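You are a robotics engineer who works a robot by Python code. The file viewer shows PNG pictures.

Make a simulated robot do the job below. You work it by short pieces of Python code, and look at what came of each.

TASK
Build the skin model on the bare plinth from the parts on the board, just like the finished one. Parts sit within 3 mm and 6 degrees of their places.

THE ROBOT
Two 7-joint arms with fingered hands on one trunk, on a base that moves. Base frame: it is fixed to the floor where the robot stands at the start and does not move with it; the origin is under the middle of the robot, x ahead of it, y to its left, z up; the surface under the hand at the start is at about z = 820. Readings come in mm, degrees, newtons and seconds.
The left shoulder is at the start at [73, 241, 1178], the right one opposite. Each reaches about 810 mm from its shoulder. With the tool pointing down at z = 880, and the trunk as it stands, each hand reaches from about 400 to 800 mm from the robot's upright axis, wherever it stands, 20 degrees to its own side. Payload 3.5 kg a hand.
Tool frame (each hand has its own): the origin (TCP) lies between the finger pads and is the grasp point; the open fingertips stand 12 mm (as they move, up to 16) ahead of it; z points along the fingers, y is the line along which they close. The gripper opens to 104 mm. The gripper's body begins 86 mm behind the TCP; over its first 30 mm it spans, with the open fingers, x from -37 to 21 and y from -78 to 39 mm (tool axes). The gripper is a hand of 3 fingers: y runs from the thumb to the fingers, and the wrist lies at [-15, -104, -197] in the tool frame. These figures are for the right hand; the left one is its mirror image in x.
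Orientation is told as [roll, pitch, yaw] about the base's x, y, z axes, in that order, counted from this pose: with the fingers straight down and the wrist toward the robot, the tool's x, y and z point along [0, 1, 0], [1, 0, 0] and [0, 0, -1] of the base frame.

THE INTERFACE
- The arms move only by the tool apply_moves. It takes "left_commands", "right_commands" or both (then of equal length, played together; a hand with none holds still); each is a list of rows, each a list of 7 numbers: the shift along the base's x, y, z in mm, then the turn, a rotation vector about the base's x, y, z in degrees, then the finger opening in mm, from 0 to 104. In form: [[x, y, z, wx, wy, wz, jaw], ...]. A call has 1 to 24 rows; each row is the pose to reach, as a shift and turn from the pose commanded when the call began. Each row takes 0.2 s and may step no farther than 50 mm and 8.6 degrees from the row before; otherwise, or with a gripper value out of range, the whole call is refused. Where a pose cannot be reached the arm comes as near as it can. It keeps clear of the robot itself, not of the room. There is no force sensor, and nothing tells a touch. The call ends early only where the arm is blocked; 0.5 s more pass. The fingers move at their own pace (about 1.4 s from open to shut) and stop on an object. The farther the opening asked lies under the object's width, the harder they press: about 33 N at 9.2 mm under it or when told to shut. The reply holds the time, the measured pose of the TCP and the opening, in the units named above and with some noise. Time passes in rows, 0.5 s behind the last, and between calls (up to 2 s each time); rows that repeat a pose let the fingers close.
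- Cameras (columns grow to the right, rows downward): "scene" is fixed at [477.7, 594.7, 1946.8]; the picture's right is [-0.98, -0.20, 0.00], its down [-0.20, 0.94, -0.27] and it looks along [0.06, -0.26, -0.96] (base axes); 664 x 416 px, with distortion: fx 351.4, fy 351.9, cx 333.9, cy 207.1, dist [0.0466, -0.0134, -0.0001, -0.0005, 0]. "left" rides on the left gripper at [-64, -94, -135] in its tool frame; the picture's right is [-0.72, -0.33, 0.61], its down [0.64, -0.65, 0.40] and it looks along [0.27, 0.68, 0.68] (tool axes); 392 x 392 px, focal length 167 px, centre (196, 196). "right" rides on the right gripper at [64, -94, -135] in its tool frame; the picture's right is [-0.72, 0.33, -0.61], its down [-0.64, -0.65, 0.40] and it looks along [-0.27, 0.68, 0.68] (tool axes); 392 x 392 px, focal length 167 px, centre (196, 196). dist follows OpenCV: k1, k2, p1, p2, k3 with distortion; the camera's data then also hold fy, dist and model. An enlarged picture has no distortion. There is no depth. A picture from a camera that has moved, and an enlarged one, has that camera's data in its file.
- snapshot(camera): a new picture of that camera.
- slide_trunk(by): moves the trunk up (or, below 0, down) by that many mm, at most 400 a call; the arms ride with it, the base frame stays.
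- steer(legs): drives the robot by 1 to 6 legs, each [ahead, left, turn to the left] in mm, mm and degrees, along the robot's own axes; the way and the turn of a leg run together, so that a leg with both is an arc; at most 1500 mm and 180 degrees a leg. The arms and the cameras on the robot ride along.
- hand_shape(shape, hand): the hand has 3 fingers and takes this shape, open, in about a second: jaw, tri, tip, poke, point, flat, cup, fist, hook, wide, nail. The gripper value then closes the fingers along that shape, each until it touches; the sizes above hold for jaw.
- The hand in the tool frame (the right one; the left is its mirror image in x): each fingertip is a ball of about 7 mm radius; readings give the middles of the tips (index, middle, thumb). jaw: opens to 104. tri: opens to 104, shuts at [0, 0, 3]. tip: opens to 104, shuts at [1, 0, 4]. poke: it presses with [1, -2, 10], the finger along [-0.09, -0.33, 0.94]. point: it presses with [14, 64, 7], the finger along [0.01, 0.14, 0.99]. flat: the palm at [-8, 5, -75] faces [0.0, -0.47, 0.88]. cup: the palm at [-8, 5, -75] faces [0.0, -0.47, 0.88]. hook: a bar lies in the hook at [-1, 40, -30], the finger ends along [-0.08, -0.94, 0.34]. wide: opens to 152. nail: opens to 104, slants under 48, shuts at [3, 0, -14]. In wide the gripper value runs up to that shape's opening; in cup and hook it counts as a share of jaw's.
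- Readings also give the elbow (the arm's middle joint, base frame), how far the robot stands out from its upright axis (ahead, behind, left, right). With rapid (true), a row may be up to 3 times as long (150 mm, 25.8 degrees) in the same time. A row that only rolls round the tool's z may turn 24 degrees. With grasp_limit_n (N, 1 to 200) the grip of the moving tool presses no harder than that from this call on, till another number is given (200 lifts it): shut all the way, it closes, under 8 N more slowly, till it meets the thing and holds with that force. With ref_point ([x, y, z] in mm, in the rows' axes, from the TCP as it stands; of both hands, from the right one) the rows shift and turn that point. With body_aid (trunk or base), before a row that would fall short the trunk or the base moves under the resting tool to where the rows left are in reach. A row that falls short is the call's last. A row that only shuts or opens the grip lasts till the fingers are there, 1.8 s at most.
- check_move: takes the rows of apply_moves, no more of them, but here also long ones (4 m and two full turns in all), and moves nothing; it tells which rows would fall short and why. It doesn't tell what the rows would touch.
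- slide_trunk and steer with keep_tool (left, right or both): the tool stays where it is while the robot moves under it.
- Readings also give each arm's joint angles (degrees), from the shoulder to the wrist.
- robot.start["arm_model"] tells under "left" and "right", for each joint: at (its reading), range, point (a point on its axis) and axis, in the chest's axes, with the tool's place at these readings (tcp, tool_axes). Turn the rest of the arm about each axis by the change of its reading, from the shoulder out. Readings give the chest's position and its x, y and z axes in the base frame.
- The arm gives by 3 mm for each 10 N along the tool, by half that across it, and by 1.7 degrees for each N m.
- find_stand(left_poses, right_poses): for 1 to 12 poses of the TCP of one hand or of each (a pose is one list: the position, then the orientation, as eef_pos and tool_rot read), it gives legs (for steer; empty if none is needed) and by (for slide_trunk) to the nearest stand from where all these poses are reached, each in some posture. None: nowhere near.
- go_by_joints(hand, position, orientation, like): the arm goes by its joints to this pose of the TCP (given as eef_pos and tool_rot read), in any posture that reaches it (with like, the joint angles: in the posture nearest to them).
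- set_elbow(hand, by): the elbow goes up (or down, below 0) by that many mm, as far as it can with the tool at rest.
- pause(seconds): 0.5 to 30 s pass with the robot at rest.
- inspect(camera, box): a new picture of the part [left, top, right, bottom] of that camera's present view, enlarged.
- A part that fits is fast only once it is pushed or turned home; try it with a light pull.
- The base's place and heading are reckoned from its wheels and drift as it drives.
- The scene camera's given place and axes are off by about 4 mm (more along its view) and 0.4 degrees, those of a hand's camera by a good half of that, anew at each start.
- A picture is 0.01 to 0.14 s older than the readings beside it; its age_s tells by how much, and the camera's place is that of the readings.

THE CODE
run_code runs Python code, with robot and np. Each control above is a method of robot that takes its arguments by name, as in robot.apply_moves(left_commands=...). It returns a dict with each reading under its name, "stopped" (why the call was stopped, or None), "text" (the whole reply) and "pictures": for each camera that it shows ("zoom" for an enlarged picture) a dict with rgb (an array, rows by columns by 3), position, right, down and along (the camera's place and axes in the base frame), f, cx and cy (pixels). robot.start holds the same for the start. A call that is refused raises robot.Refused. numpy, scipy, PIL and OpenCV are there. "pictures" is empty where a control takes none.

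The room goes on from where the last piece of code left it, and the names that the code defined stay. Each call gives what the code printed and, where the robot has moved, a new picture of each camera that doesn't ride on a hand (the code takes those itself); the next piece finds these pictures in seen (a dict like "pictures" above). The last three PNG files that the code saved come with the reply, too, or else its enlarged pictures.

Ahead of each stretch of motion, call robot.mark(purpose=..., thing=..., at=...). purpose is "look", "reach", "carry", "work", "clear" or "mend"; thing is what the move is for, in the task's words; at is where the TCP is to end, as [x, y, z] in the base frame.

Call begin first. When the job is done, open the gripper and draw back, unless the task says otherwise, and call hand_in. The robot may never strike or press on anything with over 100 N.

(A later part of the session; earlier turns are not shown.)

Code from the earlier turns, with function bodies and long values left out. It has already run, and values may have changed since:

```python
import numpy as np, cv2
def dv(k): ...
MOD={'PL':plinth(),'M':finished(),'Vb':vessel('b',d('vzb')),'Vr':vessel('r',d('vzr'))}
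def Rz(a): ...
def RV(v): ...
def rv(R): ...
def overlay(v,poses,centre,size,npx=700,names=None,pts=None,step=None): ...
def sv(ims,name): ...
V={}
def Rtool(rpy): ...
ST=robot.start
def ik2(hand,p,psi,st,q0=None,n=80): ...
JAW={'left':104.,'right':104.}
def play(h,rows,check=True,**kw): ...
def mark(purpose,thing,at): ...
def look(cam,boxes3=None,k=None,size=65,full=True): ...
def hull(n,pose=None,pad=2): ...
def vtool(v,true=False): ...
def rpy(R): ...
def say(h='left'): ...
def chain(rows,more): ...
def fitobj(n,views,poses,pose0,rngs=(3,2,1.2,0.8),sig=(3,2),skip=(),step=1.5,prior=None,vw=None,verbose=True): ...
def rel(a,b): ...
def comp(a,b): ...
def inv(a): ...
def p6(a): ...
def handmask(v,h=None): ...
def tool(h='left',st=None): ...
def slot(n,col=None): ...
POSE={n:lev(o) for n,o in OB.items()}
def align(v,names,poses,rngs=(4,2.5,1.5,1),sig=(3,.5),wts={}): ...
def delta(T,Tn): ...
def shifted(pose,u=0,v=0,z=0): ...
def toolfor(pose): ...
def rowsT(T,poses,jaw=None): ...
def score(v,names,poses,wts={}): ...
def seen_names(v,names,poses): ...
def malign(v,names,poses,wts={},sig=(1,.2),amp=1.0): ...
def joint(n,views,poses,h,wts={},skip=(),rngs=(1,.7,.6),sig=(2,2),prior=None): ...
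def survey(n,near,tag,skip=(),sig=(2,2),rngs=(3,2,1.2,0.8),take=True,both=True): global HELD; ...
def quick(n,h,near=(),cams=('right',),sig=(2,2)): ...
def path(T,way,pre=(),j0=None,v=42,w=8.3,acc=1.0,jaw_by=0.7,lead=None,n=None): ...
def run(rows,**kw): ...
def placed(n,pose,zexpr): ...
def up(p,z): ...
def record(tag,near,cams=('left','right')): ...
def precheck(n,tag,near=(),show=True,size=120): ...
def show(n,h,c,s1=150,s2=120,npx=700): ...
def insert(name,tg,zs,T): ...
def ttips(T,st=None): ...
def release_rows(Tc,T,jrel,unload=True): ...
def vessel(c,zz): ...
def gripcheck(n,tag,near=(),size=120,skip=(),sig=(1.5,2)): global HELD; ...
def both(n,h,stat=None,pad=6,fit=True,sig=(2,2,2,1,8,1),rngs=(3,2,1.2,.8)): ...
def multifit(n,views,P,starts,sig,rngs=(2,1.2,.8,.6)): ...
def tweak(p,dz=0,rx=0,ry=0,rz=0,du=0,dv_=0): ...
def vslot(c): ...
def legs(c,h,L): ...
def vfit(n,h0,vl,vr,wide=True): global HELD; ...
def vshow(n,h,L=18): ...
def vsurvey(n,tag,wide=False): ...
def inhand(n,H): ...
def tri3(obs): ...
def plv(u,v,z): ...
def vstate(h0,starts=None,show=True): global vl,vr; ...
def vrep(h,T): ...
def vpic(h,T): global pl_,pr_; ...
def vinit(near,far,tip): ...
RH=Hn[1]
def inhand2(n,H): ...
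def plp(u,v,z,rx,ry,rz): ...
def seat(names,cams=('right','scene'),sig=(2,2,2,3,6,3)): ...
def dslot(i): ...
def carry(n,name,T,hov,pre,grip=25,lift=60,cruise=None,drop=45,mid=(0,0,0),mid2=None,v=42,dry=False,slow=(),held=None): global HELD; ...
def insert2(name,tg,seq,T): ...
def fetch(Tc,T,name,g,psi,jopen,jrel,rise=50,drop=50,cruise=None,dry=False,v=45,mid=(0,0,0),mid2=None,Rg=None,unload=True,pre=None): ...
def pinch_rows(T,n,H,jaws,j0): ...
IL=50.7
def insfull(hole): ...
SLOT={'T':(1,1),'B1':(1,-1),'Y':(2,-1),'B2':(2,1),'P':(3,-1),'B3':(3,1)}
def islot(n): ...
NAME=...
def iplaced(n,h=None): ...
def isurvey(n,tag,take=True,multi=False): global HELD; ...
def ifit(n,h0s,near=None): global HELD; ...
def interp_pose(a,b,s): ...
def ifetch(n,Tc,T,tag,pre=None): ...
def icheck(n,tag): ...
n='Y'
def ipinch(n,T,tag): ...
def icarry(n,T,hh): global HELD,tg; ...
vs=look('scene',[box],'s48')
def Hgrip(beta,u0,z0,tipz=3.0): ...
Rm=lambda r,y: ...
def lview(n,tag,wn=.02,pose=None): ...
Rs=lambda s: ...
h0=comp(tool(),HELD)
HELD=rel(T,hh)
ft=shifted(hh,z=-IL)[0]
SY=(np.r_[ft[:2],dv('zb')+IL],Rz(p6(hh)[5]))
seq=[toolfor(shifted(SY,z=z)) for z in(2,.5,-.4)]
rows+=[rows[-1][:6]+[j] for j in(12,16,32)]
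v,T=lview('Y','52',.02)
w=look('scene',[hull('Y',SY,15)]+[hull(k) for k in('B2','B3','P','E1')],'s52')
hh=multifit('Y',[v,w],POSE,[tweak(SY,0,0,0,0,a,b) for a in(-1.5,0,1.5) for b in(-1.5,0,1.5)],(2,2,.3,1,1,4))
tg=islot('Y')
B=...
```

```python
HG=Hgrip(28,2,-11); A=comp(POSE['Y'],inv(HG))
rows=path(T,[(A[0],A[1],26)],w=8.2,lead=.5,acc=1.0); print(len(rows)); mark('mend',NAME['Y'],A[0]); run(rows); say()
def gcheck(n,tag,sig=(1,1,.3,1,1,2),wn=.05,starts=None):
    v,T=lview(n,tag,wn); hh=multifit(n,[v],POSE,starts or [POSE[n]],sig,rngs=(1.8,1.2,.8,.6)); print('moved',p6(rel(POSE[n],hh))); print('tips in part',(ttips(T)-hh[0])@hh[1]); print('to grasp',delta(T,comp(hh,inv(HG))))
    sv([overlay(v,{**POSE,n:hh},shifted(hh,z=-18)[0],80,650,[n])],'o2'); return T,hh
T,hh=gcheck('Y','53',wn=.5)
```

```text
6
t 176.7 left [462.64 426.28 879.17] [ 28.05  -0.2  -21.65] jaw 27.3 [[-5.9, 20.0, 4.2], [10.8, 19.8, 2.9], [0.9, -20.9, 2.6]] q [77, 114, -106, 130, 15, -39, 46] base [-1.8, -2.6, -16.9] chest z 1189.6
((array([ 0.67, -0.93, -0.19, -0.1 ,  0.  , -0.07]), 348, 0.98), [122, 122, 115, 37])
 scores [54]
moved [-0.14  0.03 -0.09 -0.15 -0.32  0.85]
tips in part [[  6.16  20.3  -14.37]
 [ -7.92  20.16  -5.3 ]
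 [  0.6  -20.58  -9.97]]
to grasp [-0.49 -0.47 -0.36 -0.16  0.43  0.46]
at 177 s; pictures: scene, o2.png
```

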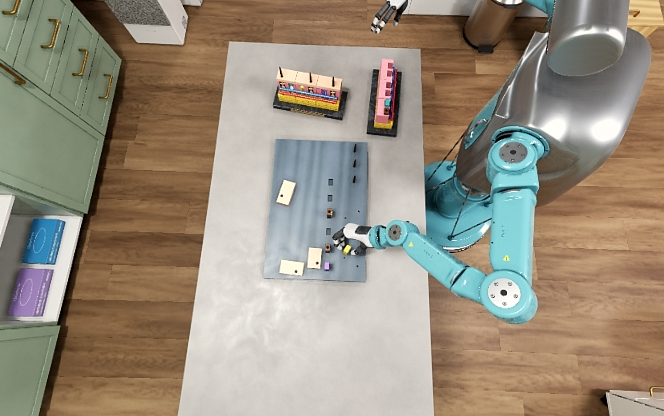

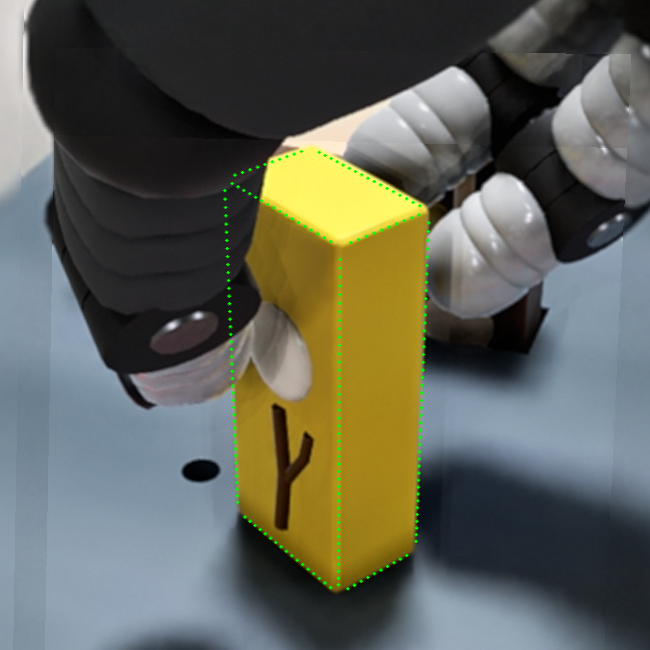

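```python
def gpinch(n,T,hh,tag,purpose='reach',jaws=(20,16,12.3,9),k=.8):
    POSE[n]=(hh[0],POSE[n][1]); dl=delta(T,comp(POSE[n],inv(HG))); dl[3:]=0
    mark(purpose,NAME[n],T[0]+dl[:3]); run([list(dl*k)+[j] for j in jaws]); say()
    return gcheck(n,tag,sig=(2,3,1.5,5,3,5),wn=.02,starts=[tweak(POSE[n],dz,rx,0,0,0,b) for dz in(0,1.2) for b in(0,1.5) for rx in(0,-3)])
T,hh=gpinch('Y',T,hh,'54','mend')
```

```text
t 178.4 left [461.85 426.02 879.63] [ 28.15  -0.22 -21.62] jaw 13.3 [[-12.3, 9.4, 1.8], [10.5, 14.1, 2.8], [0.2, -11.3, 1.4]] q [77, 114, -106, 130, 15, -39, 47] base [-1.8, -2.6, -16.9] chest z 1189.6
((array([-0.32, -1.07,  1.07,  0.04,  0.12,  0.02]), 331, 0.85), [115, 108, 104, 58])
 scores [54, 53, 52, 52, 52, 51]
moved [ 0.6   2.95  0.1  -4.41  0.95 -1.77]
tips in part [[ 12.75   8.23 -14.12]
 [ -8.14  11.43  -4.31]
 [  2.56 -13.26  -9.74]]
to grasp [ 1.67 -1.19 -0.82  2.52  3.89 -2.  ]
at 178 s; pictures: scene, o2.png
```

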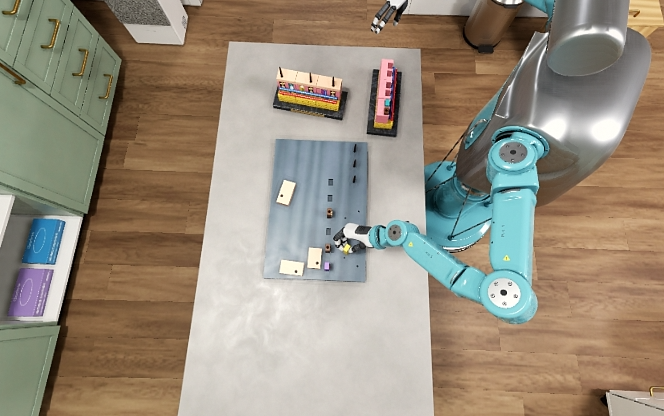

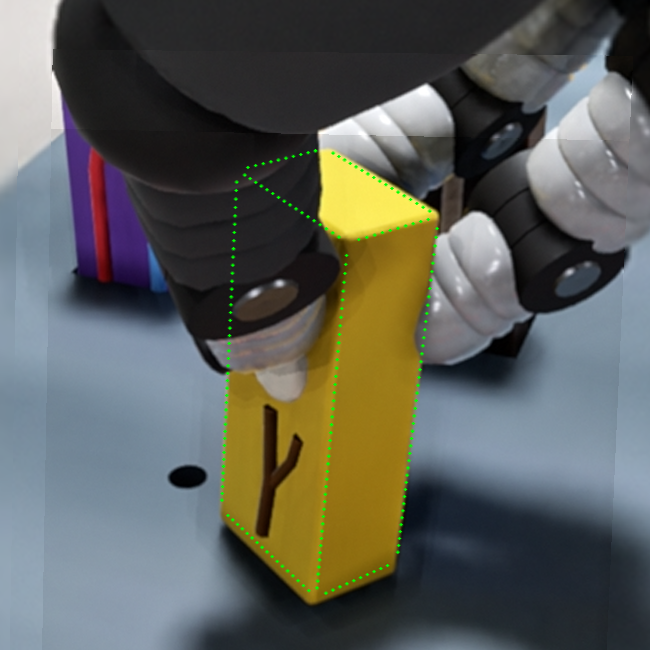

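```python
def Hpinch(u0=4.5,z0=-8,tw=23.5):
    R=RH@RV([0,0,tw]); return np.array([5.5,-.3,3.6])-R@[u0,0,z0],R
HG=Hpinch(); print(p6(HG)); A=comp(POSE['Y'],inv(HG)); print(A[0],rpy(A[1]))
for j,tp in((26,[[-6,20,4],[11,20,4],[0,-21,3]]),(10,[[-6,12,4],[11,12,4],[0,-13,3]])): print((np.array(tp)-HG[0])@HG[1])
Rs=lambda s: RV(rv(A[1]@T[1].T)*s)@T[1]
rows=path(T,[((T[0]+A[0])/2,Rs(.5),31),(A[0],A[1],27)],pre=[[0]*6+[12.3],[0]*6+[16],[0]*6+[30]],w=8.2,lead=.3,acc=1.0); print(len(rows))
for r in rows[3:]:
    Tq=(T[0]+r[:3],RV(r[3:6])@T[1]); o=r[6]/2+7.3; print(np.round((np.array([[-6,o,4],[11,o,4],[0,-o-1,3]])@Tq[1].T+Tq[0]-POSE['Y'][0])@POSE['Y'][1],1).tolist())
print(robot.check_move(left_commands=rows)['text'])
```

```text
[  9.63  -2.09  -4.4  180.     0.   156.5 ]
[458.35 419.65 882.24] [  0.     0.   -45.46]
[[ 23.14  14.03  -8.4 ]
 [  7.55  20.81  -8.4 ]
 [  1.29 -21.18  -7.4 ]]
[[ 19.95   6.69  -8.4 ]
 [  4.36  13.47  -8.4 ]
 [  4.48 -13.84  -7.4 ]]
9
[[9.6, 22.0, -13.3], [-5.9, 23.0, -6.5], [1.7, -23.5, -9.5]]
[[13.4, 21.1, -12.5], [-2.6, 23.5, -7.3], [1.3, -23.9, -8.7]]
[[17.0, 19.6, -11.4], [0.9, 23.5, -7.9], [0.9, -23.8, -8.1]]
[[20.3, 17.3, -10.1], [4.3, 22.7, -8.2], [0.8, -22.9, -7.7]]
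[[22.4, 15.6, -9.0], [6.7, 21.9, -8.4], [0.9, -22.3, -7.5]]
[[23.5, 14.8, -8.4], [7.9, 21.5, -8.4], [1.0, -21.9, -7.4]]
every row is in reach
left fingertips at the last pose, as now bent (base frame): [[455.0, 406.0, 880.0], [475.0, 419.0, 879.0], [450.0, 429.0, 881.0]]
at 178 s; pictures: scene
```

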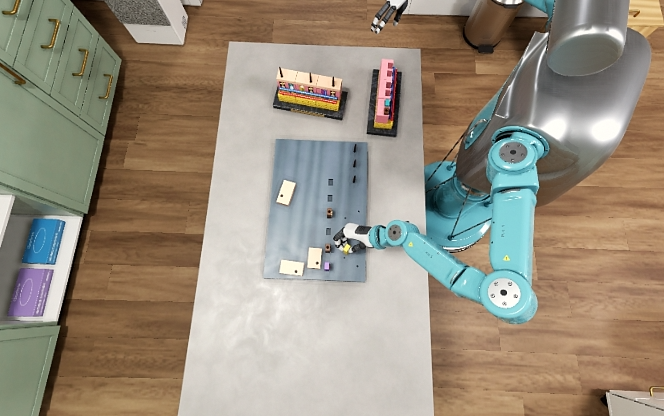

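```python
mark('mend',NAME['Y'],A[0]); run(rows); say()
T,hh=gcheck('Y','55',sig=(2,2,.3,1,1,4),wn=.02,starts=[tweak(POSE['Y'],0,0,0,0,a,b) for a in(-1.5,0,1.5) for b in(-1.5,0,1.5)])
```

```text
t 181.8 left [457.21 421.   881.72] [ -0.32  -0.03 -45.63] jaw 27.3 [[-6.4, 21.0, 4.4], [11.3, 20.4, 3.7], [-0.1, -21.9, 2.5]] q [-14, 126, -52, 103, 50, 37, 38] base [-1.8, -2.6, -16.9] chest z 1189.7
((array([ 0.3 , -1.49, -0.61, -0.01,  0.07,  0.05]), 1998, 1.05), [279, 278, 196, 138])
 scores [69, 64, 64, 63, 53, 51]
moved [ 0.08 -1.72  0.04 -1.01 -0.19 -4.14]
tips in part [[ 22.9   16.93  -8.87]
 [  6.02  22.3   -8.13]
 [  2.55 -21.38  -7.62]]
to grasp [-0.97  0.64  0.4   0.48  0.74 -3.88]
at 182 s; pictures: scene, o2.png
```

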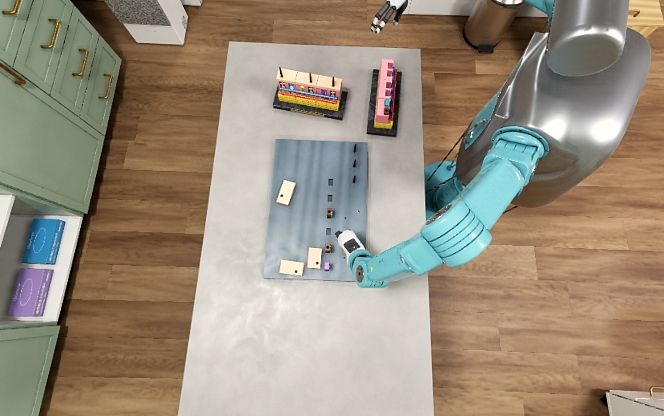

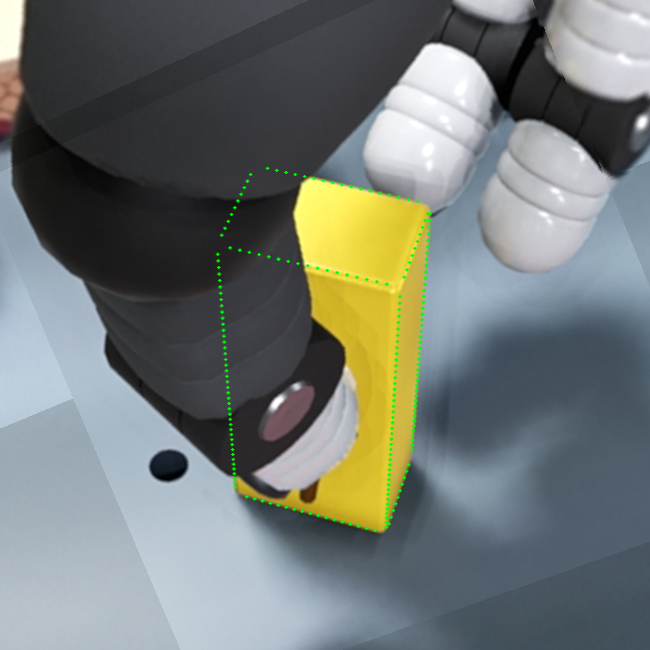

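```python
def gpinch(n,T,hh,tag,purpose='reach',jaws=(19,14.5,11.2,8),k=.85,yaw=True):
    POSE[n]=(hh[0],Rz(p6(hh)[5]) if yaw else POSE[n][1]); dl=delta(T,comp(POSE[n],inv(HG))); dl[3:5]=0
    if not yaw: dl[5]=0
    mark(purpose,NAME[n],T[0]+dl[:3]); run([list(np.r_[dl[:3]*k,dl[3:]])+[j] for j in jaws]); say()
    return gcheck(n,tag,sig=(2,3,1.5,5,3,5),wn=.02,starts=[tweak(POSE[n],dz,rx,0,rz,0,b) for dz in(0,1.2) for b in(0,1.5) for rx in(0,-3) for rz in(-3,3)])
T,hh=gpinch('Y',T,hh,'56','mend')
```

```text
t 183.9 left [457.07 421.13 881.67] [ -0.22   0.05 -49.1 ] jaw 12.5 [[-5.9, 7.2, 2.1], [11.1, 14.0, 3.0], [-0.5, -7.1, 0.8]] q [-16, 126, -52, 101, 48, 40, 38] base [-1.8, -2.6, -16.9] chest z 1189.7
((array([ 0.02, -0.19,  0.03, -0.01,  0.03, -0.1 ]), 2089, 0.96), [322, 322, 321, 321])
 scores [41, 41, 33, 24, 16, 11]
moved [ 0.62  2.14 -0.5  -4.86 -2.22  9.95]
tips in part [[ 16.75  -1.58  -7.08]
 [  6.16  13.37  -6.4 ]
 [  4.48 -10.75  -6.11]]
to grasp [ 2.13 -2.38  0.36 -0.1   5.1   9.38]
at 184 s; pictures: scene, o2.png
```

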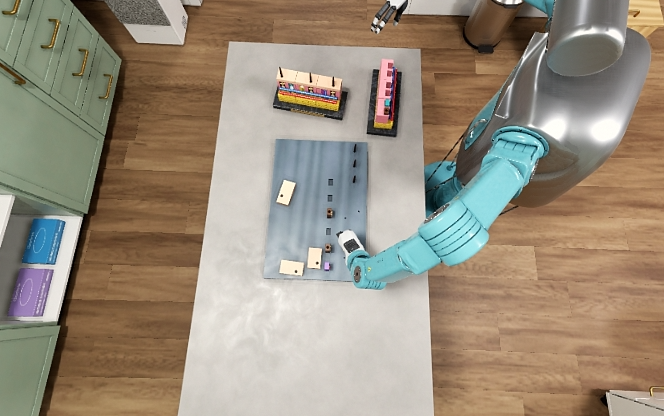

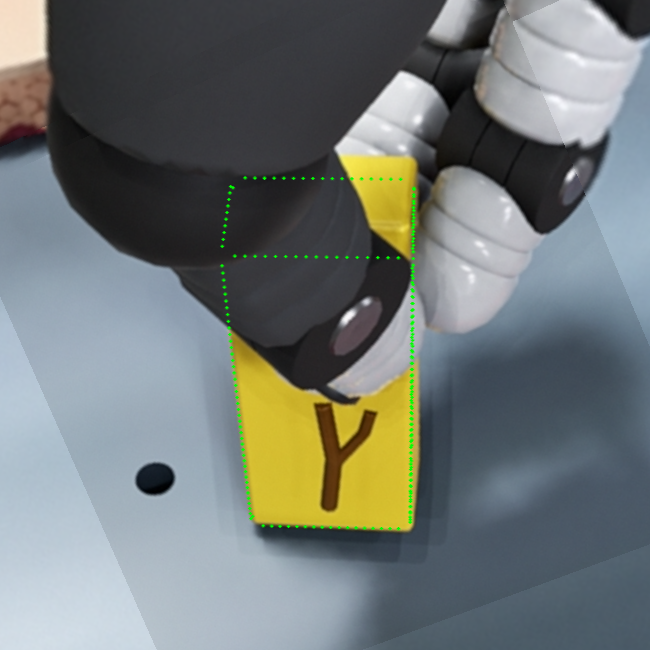

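```python
v=V['l56']; ft=shifted(POSE['Y'],z=-IL)
starts=[shifted(tweak(ft,dz,rx,ry,rz),z=IL) for dz in(.5,2) for rx in(-4,-7,-10) for ry in(-2,1) for rz in(8,12)]
hh=multifit('Y',[v],POSE,starts,(2,2,1.5,5,3,5),rngs=(2,1.2,.8,.6)); print('moved',p6(rel(POSE['Y'],hh)),'foot',p6(rel(ft,shifted(hh,z=-IL)))); print('tips in part',(ttips(T)-hh[0])@hh[1]); print('in hand',p6(rel(T,hh)))
sv([overlay(v,{**POSE,n:hh},shifted(hh,z=-18)[0],70,750,[n])],'o2')
```

```text
scores [49, 45, 43, 43, 43, 42]
moved [ 0.84  1.59  1.7  -5.79 -3.08  7.08] foot [ 4.16 -3.15  2.03 -5.79 -3.08  7.08]
tips in part [[16.45  0.19 -9.39]
 [ 5.13 14.57 -8.33]
 [ 4.69 -9.61 -8.47]]
in hand [  9.08  -0.64  -6.45 174.37   2.79 149.9 ]
at 184 s; pictures: o2.png
```

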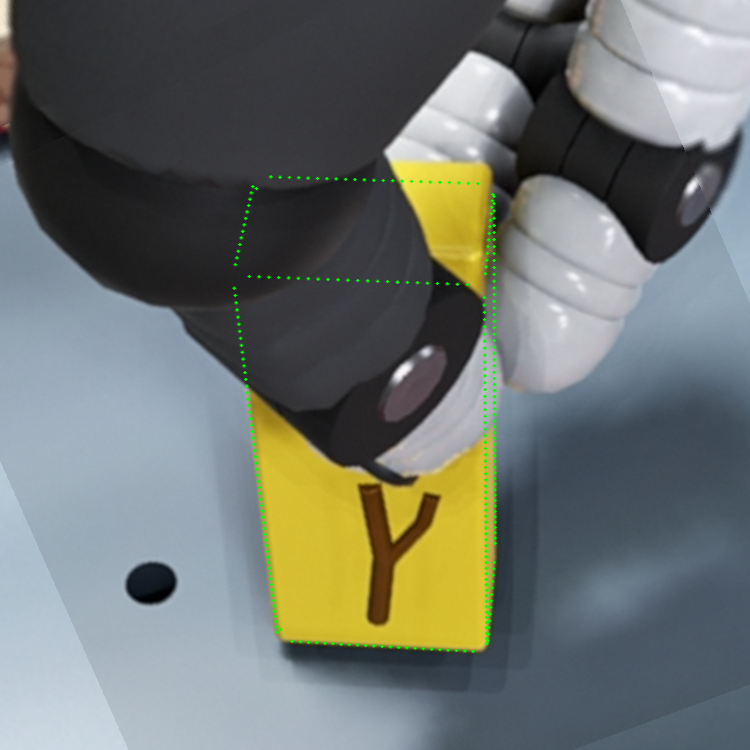

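```python
starts=[tweak(hh,dz,rx,0,rz,0,b) for dz in(0,1) for rx in(-2,-4) for rz in(0,3) for b in(1.5,2.5)]
hh=multifit('Y',[v],POSE,starts,(2,2,1.5,5,3,5),rngs=(1.2,.8,.6)); print('foot',p6(rel(ft,shifted(hh,z=-IL)))); print('tips in part',(ttips(T)-hh[0])@hh[1]); print('in hand',p6(rel(T,hh)))
sv([overlay(v,{**POSE,n:hh},shifted(hh,z=-18)[0],70,750,[n])],'o2')
HELD=rel(T,hh); tg=islot('Y'); tp=toolfor(shifted(tg,z=8)); print(tp[0],rpy(tp[1]))
```

```text
scores [50, 50, 50, 50, 50, 49]
foot [ 4.35 -4.27  3.44 -9.27 -3.47  7.21]
tips in part [[ 16.61  -0.97 -10.78]
 [  5.31  13.32  -8.77]
 [  4.83 -10.8  -10.37]]
in hand [ 10.27   0.86  -7.45 170.9    3.18 149.76]
[ 426.85 -105.67  972.83] [  7.34  -6.26 -25.8 ]
at 184 s; pictures: o2.png
```

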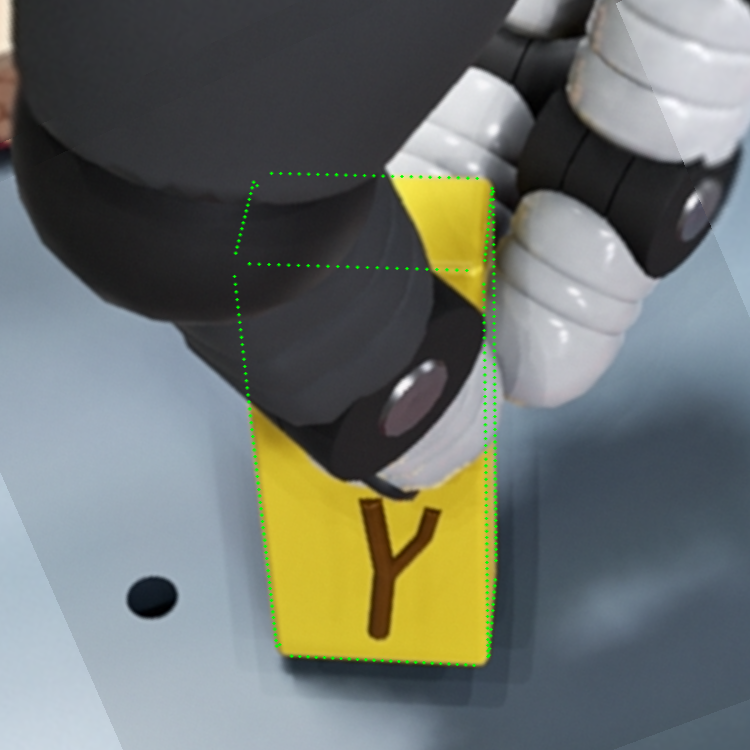

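```python
def icarry(n,T,hh,purpose='carry',pre=None,dry=False,lift=42):
    global HELD,tg
    j=JAW['left']; pre=[[0,0,z,0,0,0,j] for z in(3,10)] if pre is None else pre
    HELD=rel(T,hh); tg=islot(n); tp=toolfor(shifted(tg,z=9)); p=T[0]; Rs=lambda s: RV(rv(tp[1]@T[1].T)*s)@T[1]
    way=[(up(p,lift),Rs(.03),None)]
    if p[1]>330: way.append(((max(p[0]-8,500),p[1]-110,955),Rs(.4),None))
    way+=[((515,150,982),Rs(.8),None),((tp[0][0]+25,tp[0][1]+min(90,(150-tp[0][1])*.35),tp[0][2]+27),Rs(.97),None),(up(tp[0],13),tp[1],None),(tp[0],tp[1],None)]
    rows=path(T,way,pre=pre,v=44,lead=1,acc=1.7); print('rows',len(rows))
    if dry: print(np.round(np.array(rows)[:,:3]+p)); print(robot.check_move(left_commands=rows)['text']); return
    mark(purpose,NAME[n],tp[0]); run(rows); POSE.pop(n); MOD[n]=insfull(n[0]=='B'); say()
icarry('Y',T,hh,pre=[[0,0,8,0,0,0,8]],dry=True)
```

```text
rows 17
[[ 457.  421.  890.]
 [ 457.  421.  912.]
 [ 468.  397.  938.]
 [ 486.  357.  947.]
 [ 499.  316.  954.]
 [ 506.  274.  962.]
 [ 511.  231.  970.]
 [ 514.  188.  977.]
 [ 515.  144.  983.]
 [ 506.  102.  989.]
 [ 488.   62.  995.]
 [ 469.   24.  999.]
 [ 452.  -17. 1001.]
 [ 440.  -58.  999.]
 [ 431.  -89.  994.]
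 [ 427. -106.  985.]
 [ 427. -106.  974.]]
left hand would fall short: row 14, 15, 16, 17 (row 14: joint 1, 2 at its end (1 is at the shoulder); short by 25.0 mm and 0.0 degrees; another posture of the arm reaches the last pose; with body_aid the robot looks for a place from which the rows are in reach)
left fingertips at the last pose, as now bent (base frame): [[431.0, -113.0, 972.0], [444.0, -101.0, 974.0], [420.0, -103.0, 972.0]]
at 184 s; pictures: scene
```

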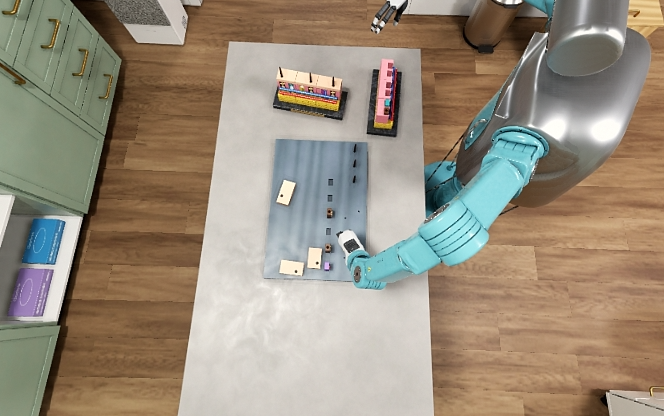

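```python
print({k:ST[k] for k in ST if 'elbow' in k})
tp=toolfor(shifted(tg,z=9)); p=T[0]
def ytest(way,pre,show=False,T0=None,**kw):
    rows=path(T0 or T,way,pre=pre,v=44,lead=1,acc=1.7,**kw); t=robot.check_move(left_commands=rows[:24])['text']; print(len(rows),t.split('\n')[0][:170]); return rows
for ya,yb,yc in((-15,0,-10),(0,9,-5),(5,15,0)):
  for x1 in(500,530,560):
    way=[(up(p,42),Rtool([0,0,-44]),None),((x1,p[1]-70,955),Rtool([5,-3,ya]),None),((max(515,x1-15),200,978),Rtool([7,-5,yb]),None),((490,50,995),Rtool([7,-6,yc]),None),((tp[0][0]+12,tp[0][1]+45,tp[0][2]+25),Rtool([7,-6,-22]),None),(up(tp[0],11),tp[1],None),(tp[0],tp[1],None)]
    print(ya,x1,end=' '); ytest(way,[[0,0,8,0,0,0,8]])
```

```text
{'left_elbow': [289.6, 428.7, 1325.7], 'right_elbow': [113.5, -496.7, 1048.2]}
-15 500 19 every row is in reach
-15 530 19 every row is in reach
-15 560 19 every row is in reach
0 500 21 every row is in reach
0 530 21 every row is in reach
0 560 21 every row is in reach
5 500 22 every row is in reach
5 530 22 every row is in reach
5 560 22 every row is in reach
at 184 s; pictures: scene
```

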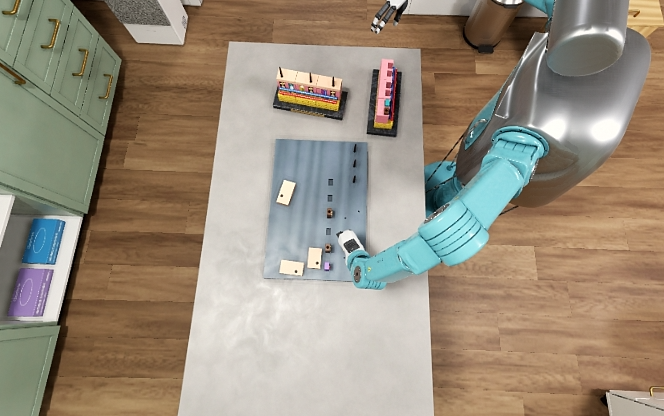

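```python
way=[(up(p,42),Rtool([0,0,-44]),None),((515,p[1]-70,955),Rtool([5,-3,-10]),None),((518,200,978),Rtool([7,-5,2]),None),((490,50,995),Rtool([7,-6,-9]),None),((tp[0][0]+12,tp[0][1]+45,tp[0][2]+25),Rtool([7,-6,-22]),None),(up(tp[0],11),tp[1],None),(tp[0],tp[1],None)]
rows=ytest(way,[[0,0,8,0,0,0,8]]); print(robot.check_move(left_commands=chain(rows,[np.r_[0,0,-40,0,0,0,8]]))['text'][:60])
mark('carry',NAME['Y'],tp[0]); run(rows); POSE.pop('Y'); say()
h,T,vl,vr=isurvey('Y','57',multi=True); show(n,h,shifted(h,z=-28)[0],90,90,650)
```

```text
20 every row is in reach
every row is in reach
left fingertips at the last pose, as n
t 188.9 left [ 426.19 -105.11  974.17] [  7.27  -6.26 -26.02] jaw 9.0 [[-6.3, 9.1, 2.8], [10.7, 13.0, 3.7], [-0.3, -10.3, 2.3]] q [94, 19, -92, 125, 43, -100, 92] base [-1.8, -2.6, -16.9] chest z 1189.7
  left ((array([-1.02, -0.55,  0.53, -0.03,  0.14,  0.06]), 1749, 0.93), [675, 671, 346, 317])
  right ((array([ 0.49, -0.51,  0.62, -0.13,  0.07,  0.  ]), 2458, 0.95), [757, 694, 584, 252])
 joint [('l', 'PL', 23, 0.8), ('l', 'D2', 174, 1.0), ('l', 'D3', 225, 0.6), ('l', 'D1', 173, 0.8), ('l', 'Y', 58, 0.4), ('r', 'PL', 43, 1.3), ('r', 'D2', 225, 0.8), ('r', 'D3', 281, 0.5), ('r', 'D1', 139, 1.7), ('r', 'Y', 95, 0.8)] sd [0.14 0.15 0.07 0.24 0.21 0.23]
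 in hand [ 11.34   0.24  -3.08 174.     5.57 156.56] was [ 10.27   0.86  -7.45 170.9    3.18 149.76] left-only diff [ 0.05  0.05  1.35 -1.28 -0.3   0.05]
 tool true [ 426.81 -105.82  974.79] [  7.31  -6.1  -26.09] read [ 426.19 -105.11  974.17]
 scores [83, 56, 54, 44, 37, 34]
 joint [('l', 'D2', 174, 0.9), ('l', 'D3', 225, 0.6), ('l', 'D1', 173, 0.8), ('l', 'Y', 57, 0.6), ('r', 'D2', 225, 0.8), ('r', 'D3', 280, 0.5), ('r', 'D1', 139, 1.7), ('r', 'Y', 96, 1.0)] sd [0.15 0.16 0.07 0.25 0.22 0.24]
 in hand [ 11.62   0.39  -3.04 173.66   5.85 156.53]
foot vs pocket mouth [ 0.15  2.69  5.75  2.18 -1.56 -7.37]
at 189 s; pictures: scene, o1.png
```

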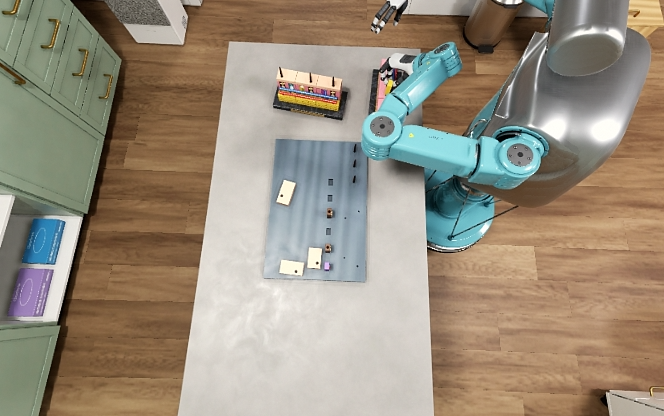

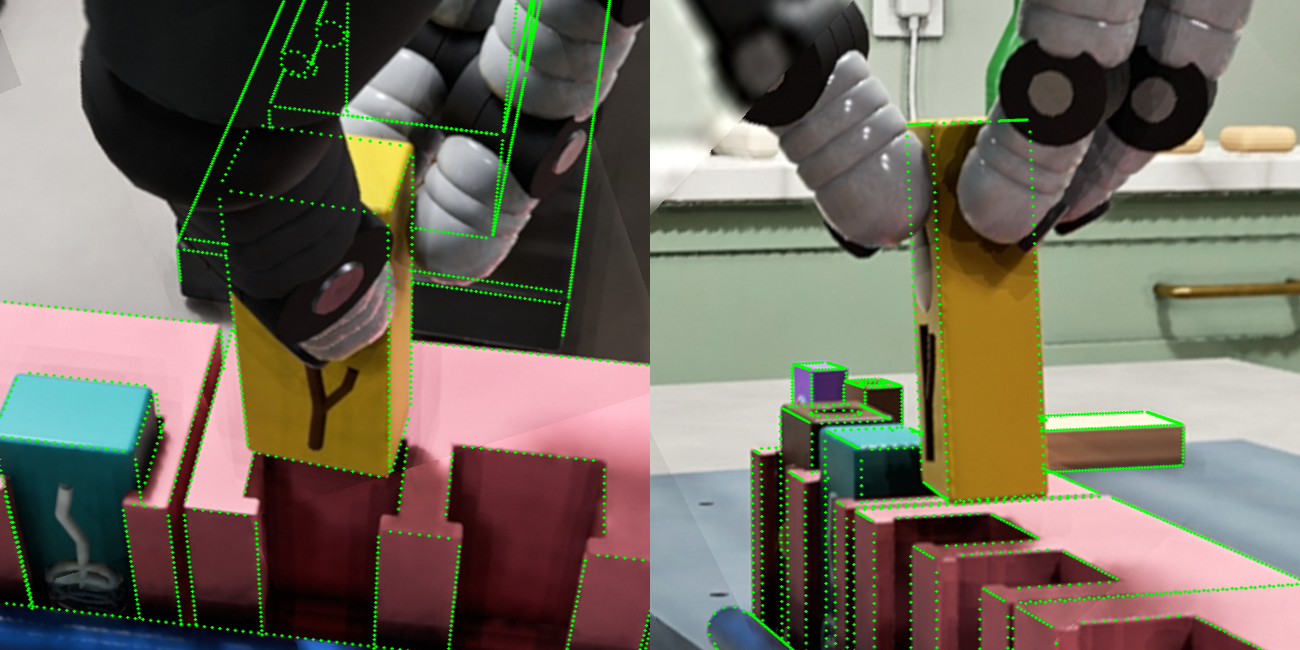

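```python
def isquare(n,T,h,z=2.2,fr=(.6,1)):
    fa=shifted(h,z=-IL); fb=shifted(tg,z=z-IL)
    seq=[toolfor(shifted(interp_pose(fa,fb,s),z=IL)) for s in fr]
    mark('carry',NAME[n],seq[-1][0]); play('left',rowsT(T,seq)); say()
isquare('Y',T,h)
h,T,vl,vr=isurvey('Y','58',multi=True); print('tips in part',(ttips(T)-h[0])@h[1]); show(n,h,shifted(h,z=-35)[0],90,90,650)
```

```text
t 189.7 left [ 427.19 -106.13  970.03] [  8.28  -3.81 -18.65] jaw 8.9 [[-6.3, 9.1, 2.8], [10.7, 13.0, 3.7], [-0.3, -10.3, 2.3]] q [95, 15, -92, 120, 47, -105, 97] base [-1.8, -2.6, -16.9] chest z 1189.8
  left ((array([-1.01,  1.11, -0.98,  0.52,  0.28,  0.18]), 1780, 1.01), [664, 649, 402, 297])
  right ((array([ 0.55, -0.71,  0.78, -0.15,  0.05,  0.01]), 2470, 0.95), [743, 690, 469, 211])
 joint [('l', 'PL', 11, 0.7), ('l', 'D2', 166, 0.8), ('l', 'D3', 226, 0.7), ('l', 'D1', 154, 0.9), ('l', 'Y', 57, 0.4), ('r', 'PL', 44, 1.4), ('r', 'D2', 207, 0.7), ('r', 'D3', 277, 0.5), ('r', 'D1', 129, 1.6), ('r', 'Y', 93, 0.5)] sd [0.12 0.17 0.09 0.28 0.19 0.23]
 in hand [ 11.68   0.34  -2.8  173.37   5.9  155.35] was [ 11.62   0.39  -3.04 173.66   5.85 156.53] left-only diff [ 0.15  0.22 -0.02 -0.24  0.24 -0.37]
 tool true [ 426.98 -107.12  970.43] [  8.08  -3.91 -19.26] read [ 427.19 -106.13  970.03]
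 scores [88, 87, 87, 87, 87, 87]
 joint [('l', 'D2', 166, 0.8), ('l', 'D3', 226, 0.7), ('l', 'D1', 155, 0.9), ('l', 'Y', 55, 0.5), ('r', 'D2', 207, 0.8), ('r', 'D3', 276, 0.5), ('r', 'D1', 129, 1.6), ('r', 'Y', 93, 0.5)] sd [0.12 0.17 0.09 0.29 0.19 0.23]
 in hand [ 11.74   0.36  -2.79 173.32   5.96 155.33]
foot vs pocket mouth [-0.56  0.23  1.27  0.26 -0.25  0.72]
tips in part [[ 19.35   1.3   -7.54]
 [  5.51  11.81  -5.76]
 [  5.93 -13.94  -7.41]]
at 190 s; pictures: scene, o1.png
```

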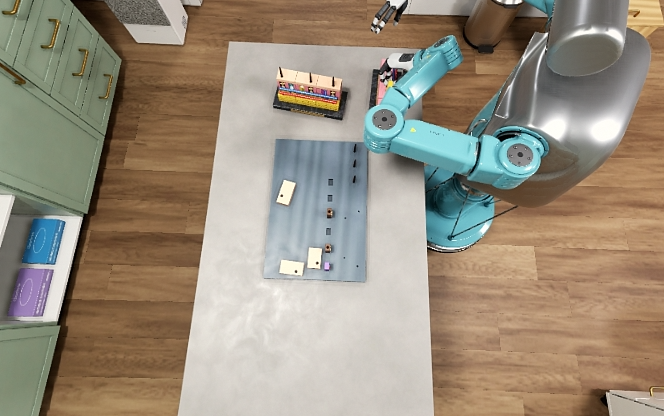

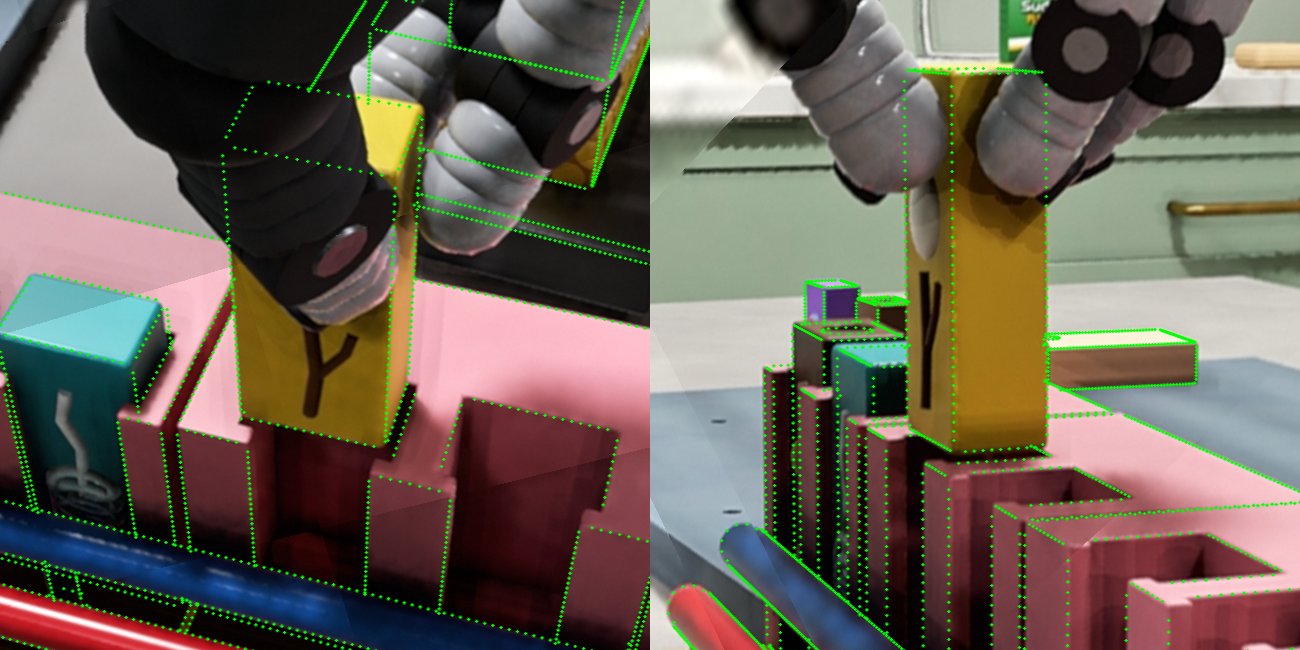

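```python
mark('work',NAME[n],toolfor(shifted(tg,z=-32))[0])
play('left',rowsT(T,[toolfor(shifted(tg,z=z)) for z in(.3,-6)])); say()
h,T,vl,vr=isurvey('Y','59',multi=False); show(n,h,shifted(h,z=-35)[0],90,90,550)
```

```text
t 190.4 left [ 426.14 -108.14  963.01] [  8.16  -3.55 -19.35] jaw 8.9 [[-6.3, 9.1, 2.8], [10.7, 13.0, 3.7], [-0.3, -10.3, 2.3]] q [96, 15, -96, 120, 47, -102, 98] base [-1.8, -2.6, -16.9] chest z 1192.0
  left ((array([-0.74, -0.86,  0.39, -0.04,  0.04,  0.06]), 1754, 0.99), [667, 666, 373, 293])
  right ((array([ 0.47, -0.51,  0.51, -0.14,  0.07, -0.  ]), 2464, 0.94), [746, 694, 608, 268])
 joint [('l', 'PL', 13, 0.7), ('l', 'D2', 165, 0.9), ('l', 'D3', 231, 0.7), ('l', 'D1', 148, 0.9), ('l', 'Y', 41, 0.7), ('r', 'PL', 50, 1.2), ('r', 'D2', 204, 0.7), ('r', 'D3', 277, 0.5), ('r', 'D1', 131, 1.8), ('r', 'Y', 72, 0.6)] sd [0.12 0.2  0.08 0.36 0.22 0.27]
 in hand [ 11.25   0.31  -3.01 173.59   5.12 155.36] was [ 11.74   0.36  -2.79 173.32   5.96 155.33] left-only diff [-0.3   0.66 -0.35 -0.61 -0.54 -0.61]
 tool true [ 427.05 -108.66  963.22] [  8.24  -3.43 -19.43] read [ 426.14 -108.14  963.01]
foot vs pocket mouth [ 0.41 -0.14 -5.75  0.13  0.95  0.63]
at 190 s; pictures: scene, o1.png
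```

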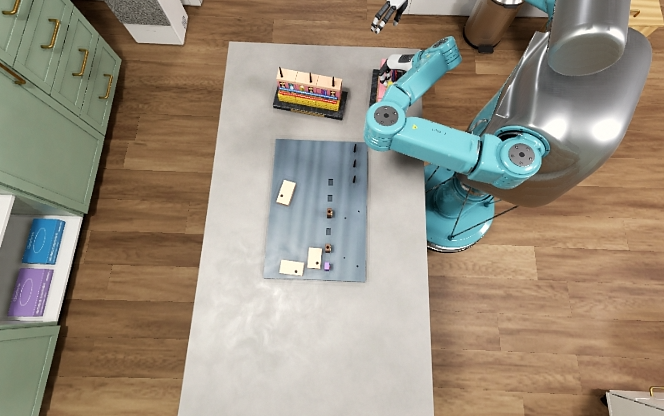

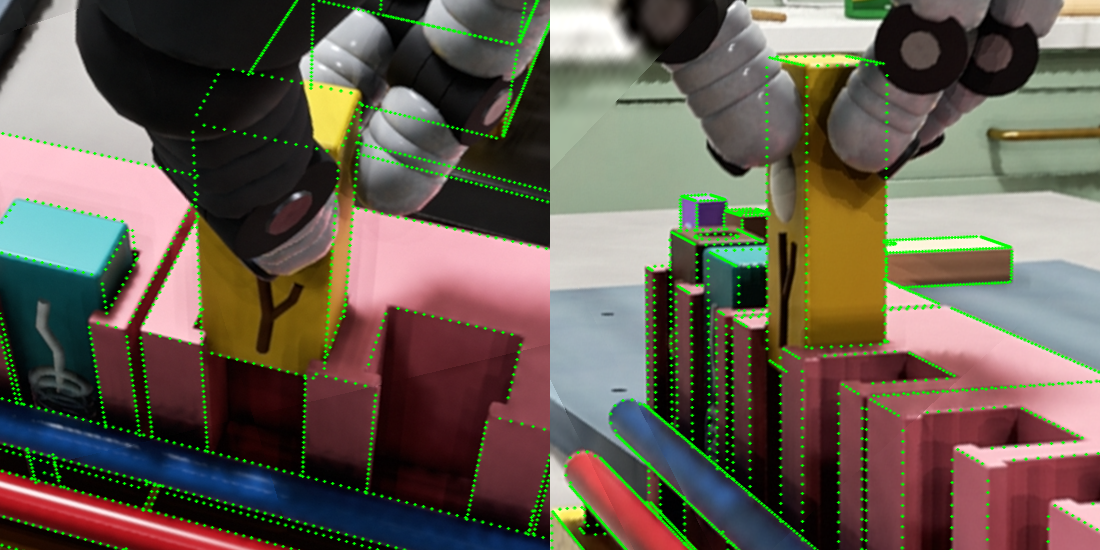

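```python
def ifinish(n,T,tag,zend=None):
    h=comp(T,HELD); tz=((ttips(T)-h[0])@h[1])[:,2].min(); zend=zend or -(IL+tz-9-2.5); print('down to',zend)
    seq=[toolfor(shifted(tg,z=z)) for z in(-6+(zend+6)*.33,-6+(zend+6)*.75,zend)]
    mark('work',NAME[n],seq[-1][0]); rows=rowsT(T,seq); rows=rows+[rows[-1][:6]+[26]]
    play('left',rows); say(); iplaced(n); i=SLOT[n][0]
    vl=look('left',[hull(n,pad=8),hull('D%d'%i)],'l'+tag); handmask(vl); vl['tiles']+=look('left',[hull(k) for k in POSE],size=130)['tiles']; malign(vl,list(POSE),POSE,{'M':.1})
    vr=look('right',[hull(n,pad=8),hull('D%d'%i)],'r'+tag); vr['tiles']+=look('right',[hull(k) for k in POSE],size=130)['tiles']; malign(vr,list(POSE),POSE,{'M':.1})
    hh=fitobj(n,[vl,vr],POSE,POSE[n],sig=(1,1,3,1,1,2),rngs=(2,1.2,.8)); print('vs seat',p6(rel(POSE[n],hh)))
    sv([overlay(w,POSE,POSE[n][0],90,600) for w in(vl,vr)],'o1'); return seq[-1],vtool(vl,True)
Tc,T=ifinish('Y',T,'60')
```

```text
down to -31.785785919296735
t 192.3 left [ 426.22 -106.87  935.95] [  7.38  -3.74 -20.14] jaw 27.0 [[-6.9, 20.0, 3.5], [11.5, 20.2, 4.5], [0.1, -20.2, 3.5]] q [94, 16, -99, 120, 43, -99, 100] base [-1.8, -2.6, -16.9] chest z 1190.9
 fit Y [('l', 27, 0.99), ('r', 40, 0.76)] sd [0.13 0.11 0.09 0.5  0.53 0.6 ]
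vs seat [-0.03  0.18  0.46  0.15  0.53 -0.45]
at 192 s; pictures: scene, o1.png
```

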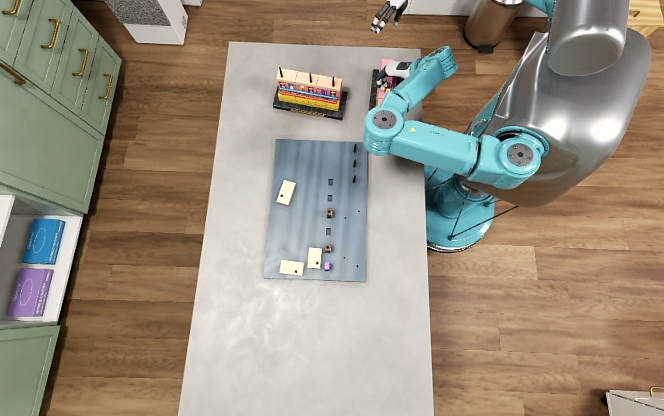

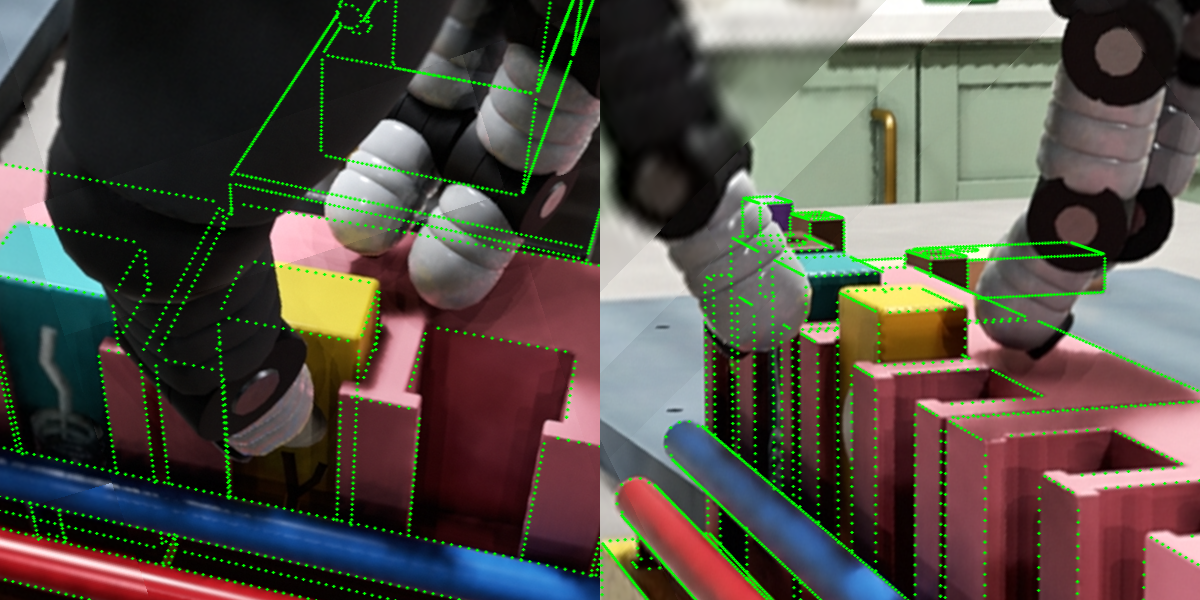

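```python
HG=Hpinch(4.5,-10,25)
def ifetch(n,Tc,T,tag,dry=False):
    A=comp(POSE[n],inv(HG)); g=A[0]; psi=rpy(A[1])[2]; p=T[0]; y0=rpy(Tc[1])[2]
    way=[(up(Tc[0],20),Tc[1],26),(np.r_[p[0]+(500-p[0])*.45,p[1]+(200-p[1])*.35,974],y0+(psi-y0)*.5,26),((max(515,g[0]-22),min(215,g[1]-75),948),psi,28)]
    if g[1]>400: way.append(((g[0]-3,g[1]-70,930),psi,28))
    way+=[(up(g,32),psi,28),(g,psi,28)]
    rows=path(Tc,way,v=46,lead=1,acc=1.7)
    if dry: print(len(rows),robot.check_move(left_commands=rows)['text']); return
    mark('reach',NAME[n],g); run(rows); say()
    return gcheck(n,tag,sig=(.7,.7,.1,1,1,1),wn=1)
n='B2'; T,hh=ifetch(n,Tc,T,'61')
```

```text
t 195.6 left [539.83 315.5  871.86] [ -0.2    0.13 -15.56] jaw 28.1 [[-6.9, 20.0, 3.5], [10.7, 20.6, 3.3], [0.4, -22.2, 2.3]] q [81, 95, -97, 116, 56, -35, 40] base [-1.8, -2.6, -16.9] chest z 1187.7
((array([ 1.04,  0.17, -0.22,  0.09, -0.09,  0.  ]), 705, 0.99), [217, 216, 213, 94])
 scores [48]
moved [ 0.05 -0.06 -0.   -0.17  0.01 -0.3 ]
tips in part [[ 23.13  13.1  -10.19]
 [  7.43  21.09 -10.02]
 [ -1.34 -22.05  -9.09]]
to grasp [ 0.25 -1.18  0.35  0.13  0.09  0.03]
at 196 s; pictures: scene, o2.png
```

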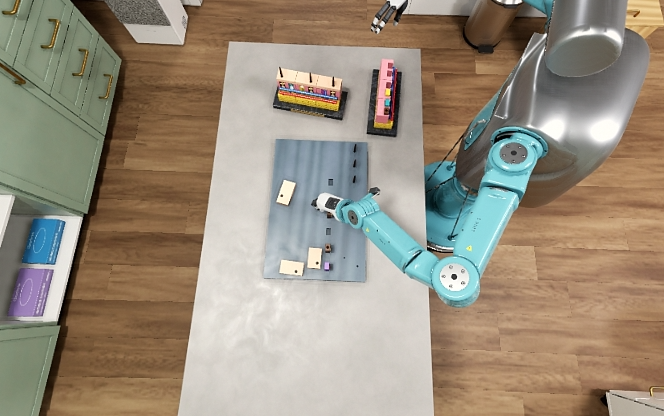

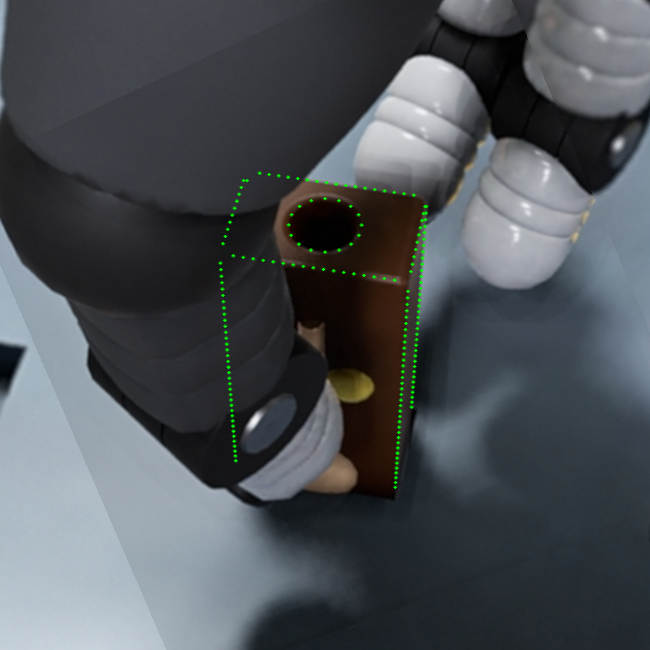

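```python
HG=Hpinch(4.5,-10,25); HG=(HG[0]+[0,.6,0],HG[1])
T,hh=gpinch('B2',T,hh,'62',jaws=(19,15.5,12.2,9),yaw=False); print('in hand',p6(rel(T,hh)))
```

```text
t 197.7 left [540.34 314.1  871.14] [ -0.19   0.14 -15.62] jaw 11.2 [[-4.9, 4.8, 1.7], [10.9, 14.3, 4.3], [-1.0, -7.1, 1.4]] q [81, 95, -97, 116, 56, -36, 40] base [-1.8, -2.6, -16.9] chest z 1187.7
((array([ 0.56, -0.98,  0.26, -0.04, -0.09, -0.12]), 759, 0.97), [209, 207, 205, 173])
 scores [22, 22, 21, 21, 21, 21]
moved [ 1.57  0.6  -0.02 -0.3   1.99 -0.02]
tips in part [[ 15.28  -0.2   -7.85]
 [  5.16  15.14 -10.8 ]
 [  6.67  -9.29  -7.88]]
to grasp [-0.04 -0.63 -0.03  2.07  0.45  0.27]
in hand [  8.74  -1.41  -6.7  179.9   -2.12 154.72]
at 198 s; pictures: scene, o2.png
```

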